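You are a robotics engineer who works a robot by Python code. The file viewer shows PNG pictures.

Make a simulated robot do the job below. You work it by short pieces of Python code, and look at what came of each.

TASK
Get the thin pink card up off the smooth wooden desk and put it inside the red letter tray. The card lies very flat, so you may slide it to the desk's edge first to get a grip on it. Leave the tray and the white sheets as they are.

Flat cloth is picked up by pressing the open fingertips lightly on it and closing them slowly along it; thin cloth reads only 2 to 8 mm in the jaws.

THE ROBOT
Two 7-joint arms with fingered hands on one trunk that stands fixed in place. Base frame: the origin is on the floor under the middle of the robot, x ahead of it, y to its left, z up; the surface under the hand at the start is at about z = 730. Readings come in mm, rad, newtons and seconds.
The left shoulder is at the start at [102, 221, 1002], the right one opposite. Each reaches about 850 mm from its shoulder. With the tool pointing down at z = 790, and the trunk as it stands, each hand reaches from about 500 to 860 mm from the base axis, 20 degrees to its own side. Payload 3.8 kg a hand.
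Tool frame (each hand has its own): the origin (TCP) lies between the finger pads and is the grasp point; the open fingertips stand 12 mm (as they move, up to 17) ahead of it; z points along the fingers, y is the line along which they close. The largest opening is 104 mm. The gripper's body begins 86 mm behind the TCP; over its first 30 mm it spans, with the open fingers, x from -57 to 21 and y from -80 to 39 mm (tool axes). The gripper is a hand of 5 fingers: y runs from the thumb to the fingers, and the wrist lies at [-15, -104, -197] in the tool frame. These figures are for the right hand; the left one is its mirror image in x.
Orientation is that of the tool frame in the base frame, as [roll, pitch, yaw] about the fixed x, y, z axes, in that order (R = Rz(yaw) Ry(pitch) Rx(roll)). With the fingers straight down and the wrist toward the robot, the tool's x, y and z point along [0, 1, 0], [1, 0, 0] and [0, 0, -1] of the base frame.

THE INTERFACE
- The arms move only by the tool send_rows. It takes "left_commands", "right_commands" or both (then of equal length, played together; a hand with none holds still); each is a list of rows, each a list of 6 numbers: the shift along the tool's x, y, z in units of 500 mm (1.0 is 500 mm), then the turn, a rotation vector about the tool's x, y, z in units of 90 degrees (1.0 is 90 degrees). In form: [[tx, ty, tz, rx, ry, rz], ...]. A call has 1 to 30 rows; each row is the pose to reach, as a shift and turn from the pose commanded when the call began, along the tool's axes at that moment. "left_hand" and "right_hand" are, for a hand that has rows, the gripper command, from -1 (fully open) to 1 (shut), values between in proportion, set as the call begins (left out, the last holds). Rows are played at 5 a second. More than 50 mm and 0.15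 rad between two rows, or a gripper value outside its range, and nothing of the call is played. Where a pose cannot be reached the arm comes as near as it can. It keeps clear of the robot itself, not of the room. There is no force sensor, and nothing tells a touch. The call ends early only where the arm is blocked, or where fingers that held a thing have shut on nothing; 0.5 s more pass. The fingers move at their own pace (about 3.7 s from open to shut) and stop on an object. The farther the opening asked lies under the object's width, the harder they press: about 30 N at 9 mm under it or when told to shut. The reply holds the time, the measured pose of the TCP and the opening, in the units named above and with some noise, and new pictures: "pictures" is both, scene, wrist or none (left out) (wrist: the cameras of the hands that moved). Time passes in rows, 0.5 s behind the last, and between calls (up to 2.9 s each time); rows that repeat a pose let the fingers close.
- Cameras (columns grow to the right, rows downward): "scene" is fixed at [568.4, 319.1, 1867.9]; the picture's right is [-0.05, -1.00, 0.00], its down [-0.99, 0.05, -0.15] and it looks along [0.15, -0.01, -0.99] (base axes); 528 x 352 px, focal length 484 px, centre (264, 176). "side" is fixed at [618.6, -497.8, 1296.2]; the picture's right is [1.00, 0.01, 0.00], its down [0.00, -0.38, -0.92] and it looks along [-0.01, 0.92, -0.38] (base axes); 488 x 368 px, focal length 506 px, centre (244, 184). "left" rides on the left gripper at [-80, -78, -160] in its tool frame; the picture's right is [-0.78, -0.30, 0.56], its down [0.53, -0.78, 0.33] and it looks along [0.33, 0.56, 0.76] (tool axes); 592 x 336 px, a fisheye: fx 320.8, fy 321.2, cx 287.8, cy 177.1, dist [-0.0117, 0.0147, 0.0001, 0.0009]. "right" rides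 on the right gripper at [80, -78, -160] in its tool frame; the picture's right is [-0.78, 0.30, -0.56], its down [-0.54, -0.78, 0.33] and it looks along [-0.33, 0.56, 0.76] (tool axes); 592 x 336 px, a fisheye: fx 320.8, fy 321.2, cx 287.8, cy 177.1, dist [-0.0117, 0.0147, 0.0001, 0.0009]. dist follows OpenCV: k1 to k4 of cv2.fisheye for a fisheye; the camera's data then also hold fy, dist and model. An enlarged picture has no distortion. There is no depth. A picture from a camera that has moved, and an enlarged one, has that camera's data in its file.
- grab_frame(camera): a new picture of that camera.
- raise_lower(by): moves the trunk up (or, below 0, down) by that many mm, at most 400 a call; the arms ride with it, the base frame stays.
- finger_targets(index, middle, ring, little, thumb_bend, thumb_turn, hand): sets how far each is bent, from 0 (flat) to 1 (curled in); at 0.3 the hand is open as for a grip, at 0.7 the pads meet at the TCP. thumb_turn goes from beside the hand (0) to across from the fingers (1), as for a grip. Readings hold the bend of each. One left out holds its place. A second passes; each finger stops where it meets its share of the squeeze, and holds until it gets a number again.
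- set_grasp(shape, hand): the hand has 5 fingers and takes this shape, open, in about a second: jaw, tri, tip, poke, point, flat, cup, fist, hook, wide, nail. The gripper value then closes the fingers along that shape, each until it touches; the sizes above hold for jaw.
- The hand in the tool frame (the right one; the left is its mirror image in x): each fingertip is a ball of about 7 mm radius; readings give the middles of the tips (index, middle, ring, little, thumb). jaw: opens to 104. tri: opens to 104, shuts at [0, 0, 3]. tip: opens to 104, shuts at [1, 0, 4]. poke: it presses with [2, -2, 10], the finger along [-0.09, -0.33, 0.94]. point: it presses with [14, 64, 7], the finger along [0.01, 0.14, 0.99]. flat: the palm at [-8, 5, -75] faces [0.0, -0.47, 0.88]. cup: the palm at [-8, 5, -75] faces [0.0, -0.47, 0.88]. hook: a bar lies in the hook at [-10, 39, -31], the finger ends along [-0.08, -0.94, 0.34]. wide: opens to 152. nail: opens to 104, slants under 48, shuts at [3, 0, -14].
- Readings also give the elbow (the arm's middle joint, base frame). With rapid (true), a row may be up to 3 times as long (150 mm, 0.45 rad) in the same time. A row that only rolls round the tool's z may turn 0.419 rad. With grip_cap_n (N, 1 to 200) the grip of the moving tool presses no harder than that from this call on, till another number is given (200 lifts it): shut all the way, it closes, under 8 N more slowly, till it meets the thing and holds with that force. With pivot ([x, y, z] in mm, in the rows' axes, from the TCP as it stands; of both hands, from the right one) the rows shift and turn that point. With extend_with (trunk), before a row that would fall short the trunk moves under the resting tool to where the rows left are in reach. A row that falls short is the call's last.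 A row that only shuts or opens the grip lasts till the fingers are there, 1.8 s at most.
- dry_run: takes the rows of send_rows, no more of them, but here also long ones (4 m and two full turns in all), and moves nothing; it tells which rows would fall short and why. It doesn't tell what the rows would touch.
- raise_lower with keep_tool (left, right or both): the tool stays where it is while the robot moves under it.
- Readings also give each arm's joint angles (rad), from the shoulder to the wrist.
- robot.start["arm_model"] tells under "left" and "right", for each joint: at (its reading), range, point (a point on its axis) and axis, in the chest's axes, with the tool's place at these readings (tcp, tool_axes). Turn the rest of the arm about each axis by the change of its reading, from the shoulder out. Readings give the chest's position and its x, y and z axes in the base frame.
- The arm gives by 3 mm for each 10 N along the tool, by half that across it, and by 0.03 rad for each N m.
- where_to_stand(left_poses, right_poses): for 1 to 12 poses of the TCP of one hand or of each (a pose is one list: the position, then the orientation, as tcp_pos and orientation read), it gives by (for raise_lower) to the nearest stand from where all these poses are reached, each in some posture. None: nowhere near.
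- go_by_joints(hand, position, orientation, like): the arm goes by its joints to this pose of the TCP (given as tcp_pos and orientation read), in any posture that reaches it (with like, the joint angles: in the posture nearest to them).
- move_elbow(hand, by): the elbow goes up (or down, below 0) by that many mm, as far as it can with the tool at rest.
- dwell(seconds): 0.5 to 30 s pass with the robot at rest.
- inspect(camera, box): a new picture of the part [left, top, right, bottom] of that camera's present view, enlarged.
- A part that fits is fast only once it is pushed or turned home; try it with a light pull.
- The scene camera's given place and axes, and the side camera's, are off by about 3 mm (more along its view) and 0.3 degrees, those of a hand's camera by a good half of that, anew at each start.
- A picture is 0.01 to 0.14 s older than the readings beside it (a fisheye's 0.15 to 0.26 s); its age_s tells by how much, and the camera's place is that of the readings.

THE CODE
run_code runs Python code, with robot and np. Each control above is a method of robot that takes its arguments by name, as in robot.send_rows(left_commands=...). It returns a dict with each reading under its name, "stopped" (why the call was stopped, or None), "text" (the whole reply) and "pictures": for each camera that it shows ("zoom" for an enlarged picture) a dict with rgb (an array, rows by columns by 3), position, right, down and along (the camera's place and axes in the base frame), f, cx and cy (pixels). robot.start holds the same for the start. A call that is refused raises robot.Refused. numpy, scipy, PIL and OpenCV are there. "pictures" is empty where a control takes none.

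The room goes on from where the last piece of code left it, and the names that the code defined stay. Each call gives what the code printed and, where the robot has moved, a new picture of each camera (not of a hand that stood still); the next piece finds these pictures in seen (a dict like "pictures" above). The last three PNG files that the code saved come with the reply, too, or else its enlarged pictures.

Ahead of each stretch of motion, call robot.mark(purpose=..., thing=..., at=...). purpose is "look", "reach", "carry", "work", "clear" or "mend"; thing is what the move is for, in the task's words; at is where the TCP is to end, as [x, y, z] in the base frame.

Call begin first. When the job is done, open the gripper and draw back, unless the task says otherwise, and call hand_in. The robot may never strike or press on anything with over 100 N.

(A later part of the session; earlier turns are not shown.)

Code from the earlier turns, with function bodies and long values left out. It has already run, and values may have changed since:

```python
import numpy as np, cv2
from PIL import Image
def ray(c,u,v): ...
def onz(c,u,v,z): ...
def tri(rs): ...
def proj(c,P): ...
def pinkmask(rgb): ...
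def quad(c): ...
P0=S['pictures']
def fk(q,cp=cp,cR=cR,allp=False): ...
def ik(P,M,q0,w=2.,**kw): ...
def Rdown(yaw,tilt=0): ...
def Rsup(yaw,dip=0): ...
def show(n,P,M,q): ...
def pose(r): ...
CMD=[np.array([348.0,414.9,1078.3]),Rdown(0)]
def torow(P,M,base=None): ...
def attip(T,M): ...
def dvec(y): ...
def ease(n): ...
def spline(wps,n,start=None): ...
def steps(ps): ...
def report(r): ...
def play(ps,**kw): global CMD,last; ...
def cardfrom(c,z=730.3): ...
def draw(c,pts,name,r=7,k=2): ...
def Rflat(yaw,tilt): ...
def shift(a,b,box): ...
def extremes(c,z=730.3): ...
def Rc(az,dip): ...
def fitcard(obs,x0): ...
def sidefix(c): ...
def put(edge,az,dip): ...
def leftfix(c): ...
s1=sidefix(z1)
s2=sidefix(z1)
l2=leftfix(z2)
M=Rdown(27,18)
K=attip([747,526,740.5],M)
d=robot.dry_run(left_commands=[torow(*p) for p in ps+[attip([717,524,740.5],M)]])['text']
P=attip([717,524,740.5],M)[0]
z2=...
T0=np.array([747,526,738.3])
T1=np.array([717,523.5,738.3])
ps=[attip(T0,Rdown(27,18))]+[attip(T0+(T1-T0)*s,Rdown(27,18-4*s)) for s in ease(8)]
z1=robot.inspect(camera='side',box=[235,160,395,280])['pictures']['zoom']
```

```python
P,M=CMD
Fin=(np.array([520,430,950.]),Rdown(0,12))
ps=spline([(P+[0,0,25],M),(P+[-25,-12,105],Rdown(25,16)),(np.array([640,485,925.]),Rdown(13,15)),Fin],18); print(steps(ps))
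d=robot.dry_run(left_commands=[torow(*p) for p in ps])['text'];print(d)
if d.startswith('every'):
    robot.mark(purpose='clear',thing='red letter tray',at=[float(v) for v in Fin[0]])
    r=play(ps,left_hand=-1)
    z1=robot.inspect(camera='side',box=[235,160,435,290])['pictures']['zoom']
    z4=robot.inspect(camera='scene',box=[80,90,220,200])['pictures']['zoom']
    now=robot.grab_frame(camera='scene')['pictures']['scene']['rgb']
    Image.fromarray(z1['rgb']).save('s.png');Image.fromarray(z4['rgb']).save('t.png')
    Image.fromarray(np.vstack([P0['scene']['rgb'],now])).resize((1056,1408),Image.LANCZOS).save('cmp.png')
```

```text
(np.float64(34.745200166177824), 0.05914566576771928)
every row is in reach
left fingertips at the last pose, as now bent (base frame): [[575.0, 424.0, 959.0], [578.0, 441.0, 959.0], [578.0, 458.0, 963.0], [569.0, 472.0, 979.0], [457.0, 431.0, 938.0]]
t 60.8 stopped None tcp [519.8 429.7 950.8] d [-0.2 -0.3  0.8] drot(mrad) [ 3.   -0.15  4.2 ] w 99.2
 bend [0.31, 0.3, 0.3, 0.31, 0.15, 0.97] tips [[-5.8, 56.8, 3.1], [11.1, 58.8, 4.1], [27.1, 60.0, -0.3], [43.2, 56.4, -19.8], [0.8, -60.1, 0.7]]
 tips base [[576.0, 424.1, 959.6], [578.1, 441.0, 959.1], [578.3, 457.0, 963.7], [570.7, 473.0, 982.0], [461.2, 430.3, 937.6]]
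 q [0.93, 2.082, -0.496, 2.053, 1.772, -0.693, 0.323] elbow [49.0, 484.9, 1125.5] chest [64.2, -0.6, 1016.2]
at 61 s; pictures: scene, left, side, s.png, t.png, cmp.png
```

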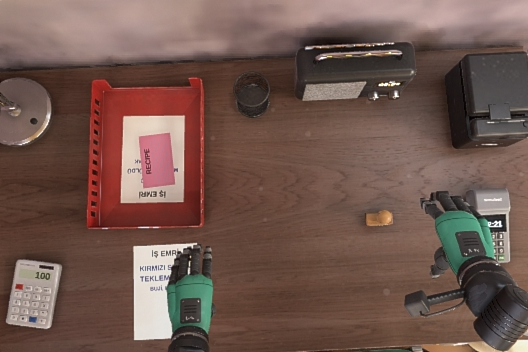

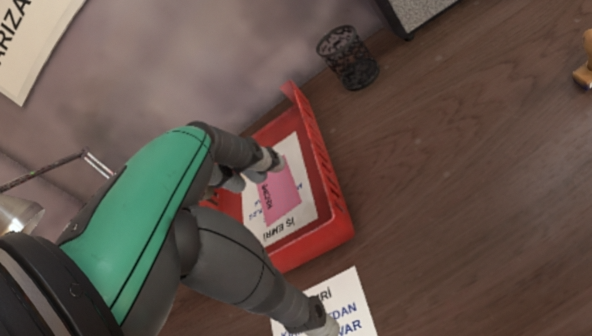

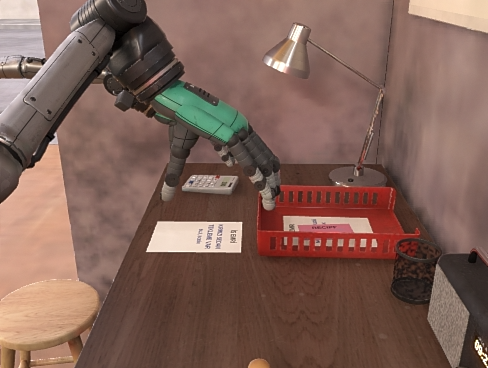

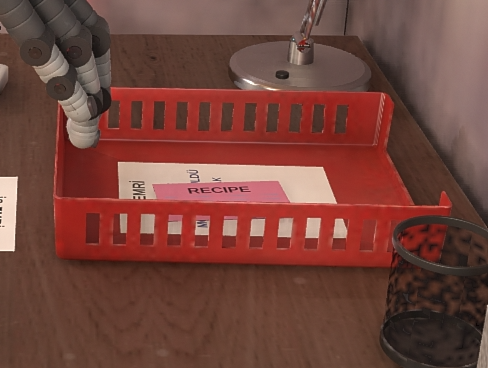

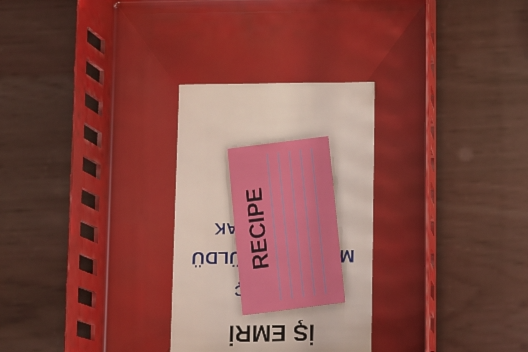

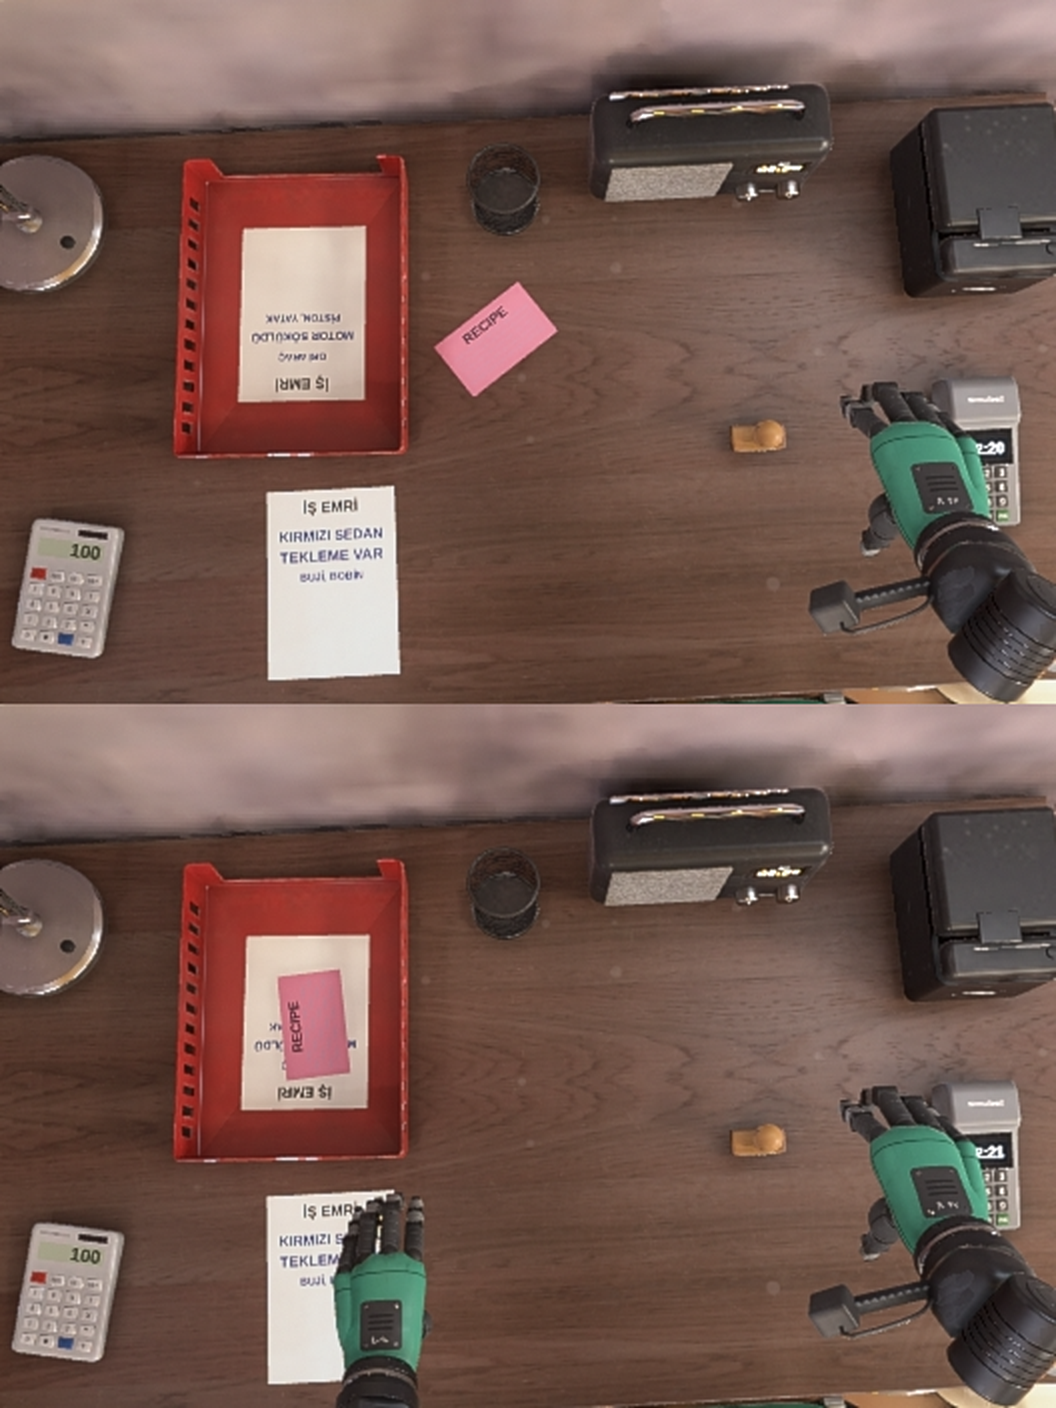

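Request:
hand_in()

```text
Handed in.
```

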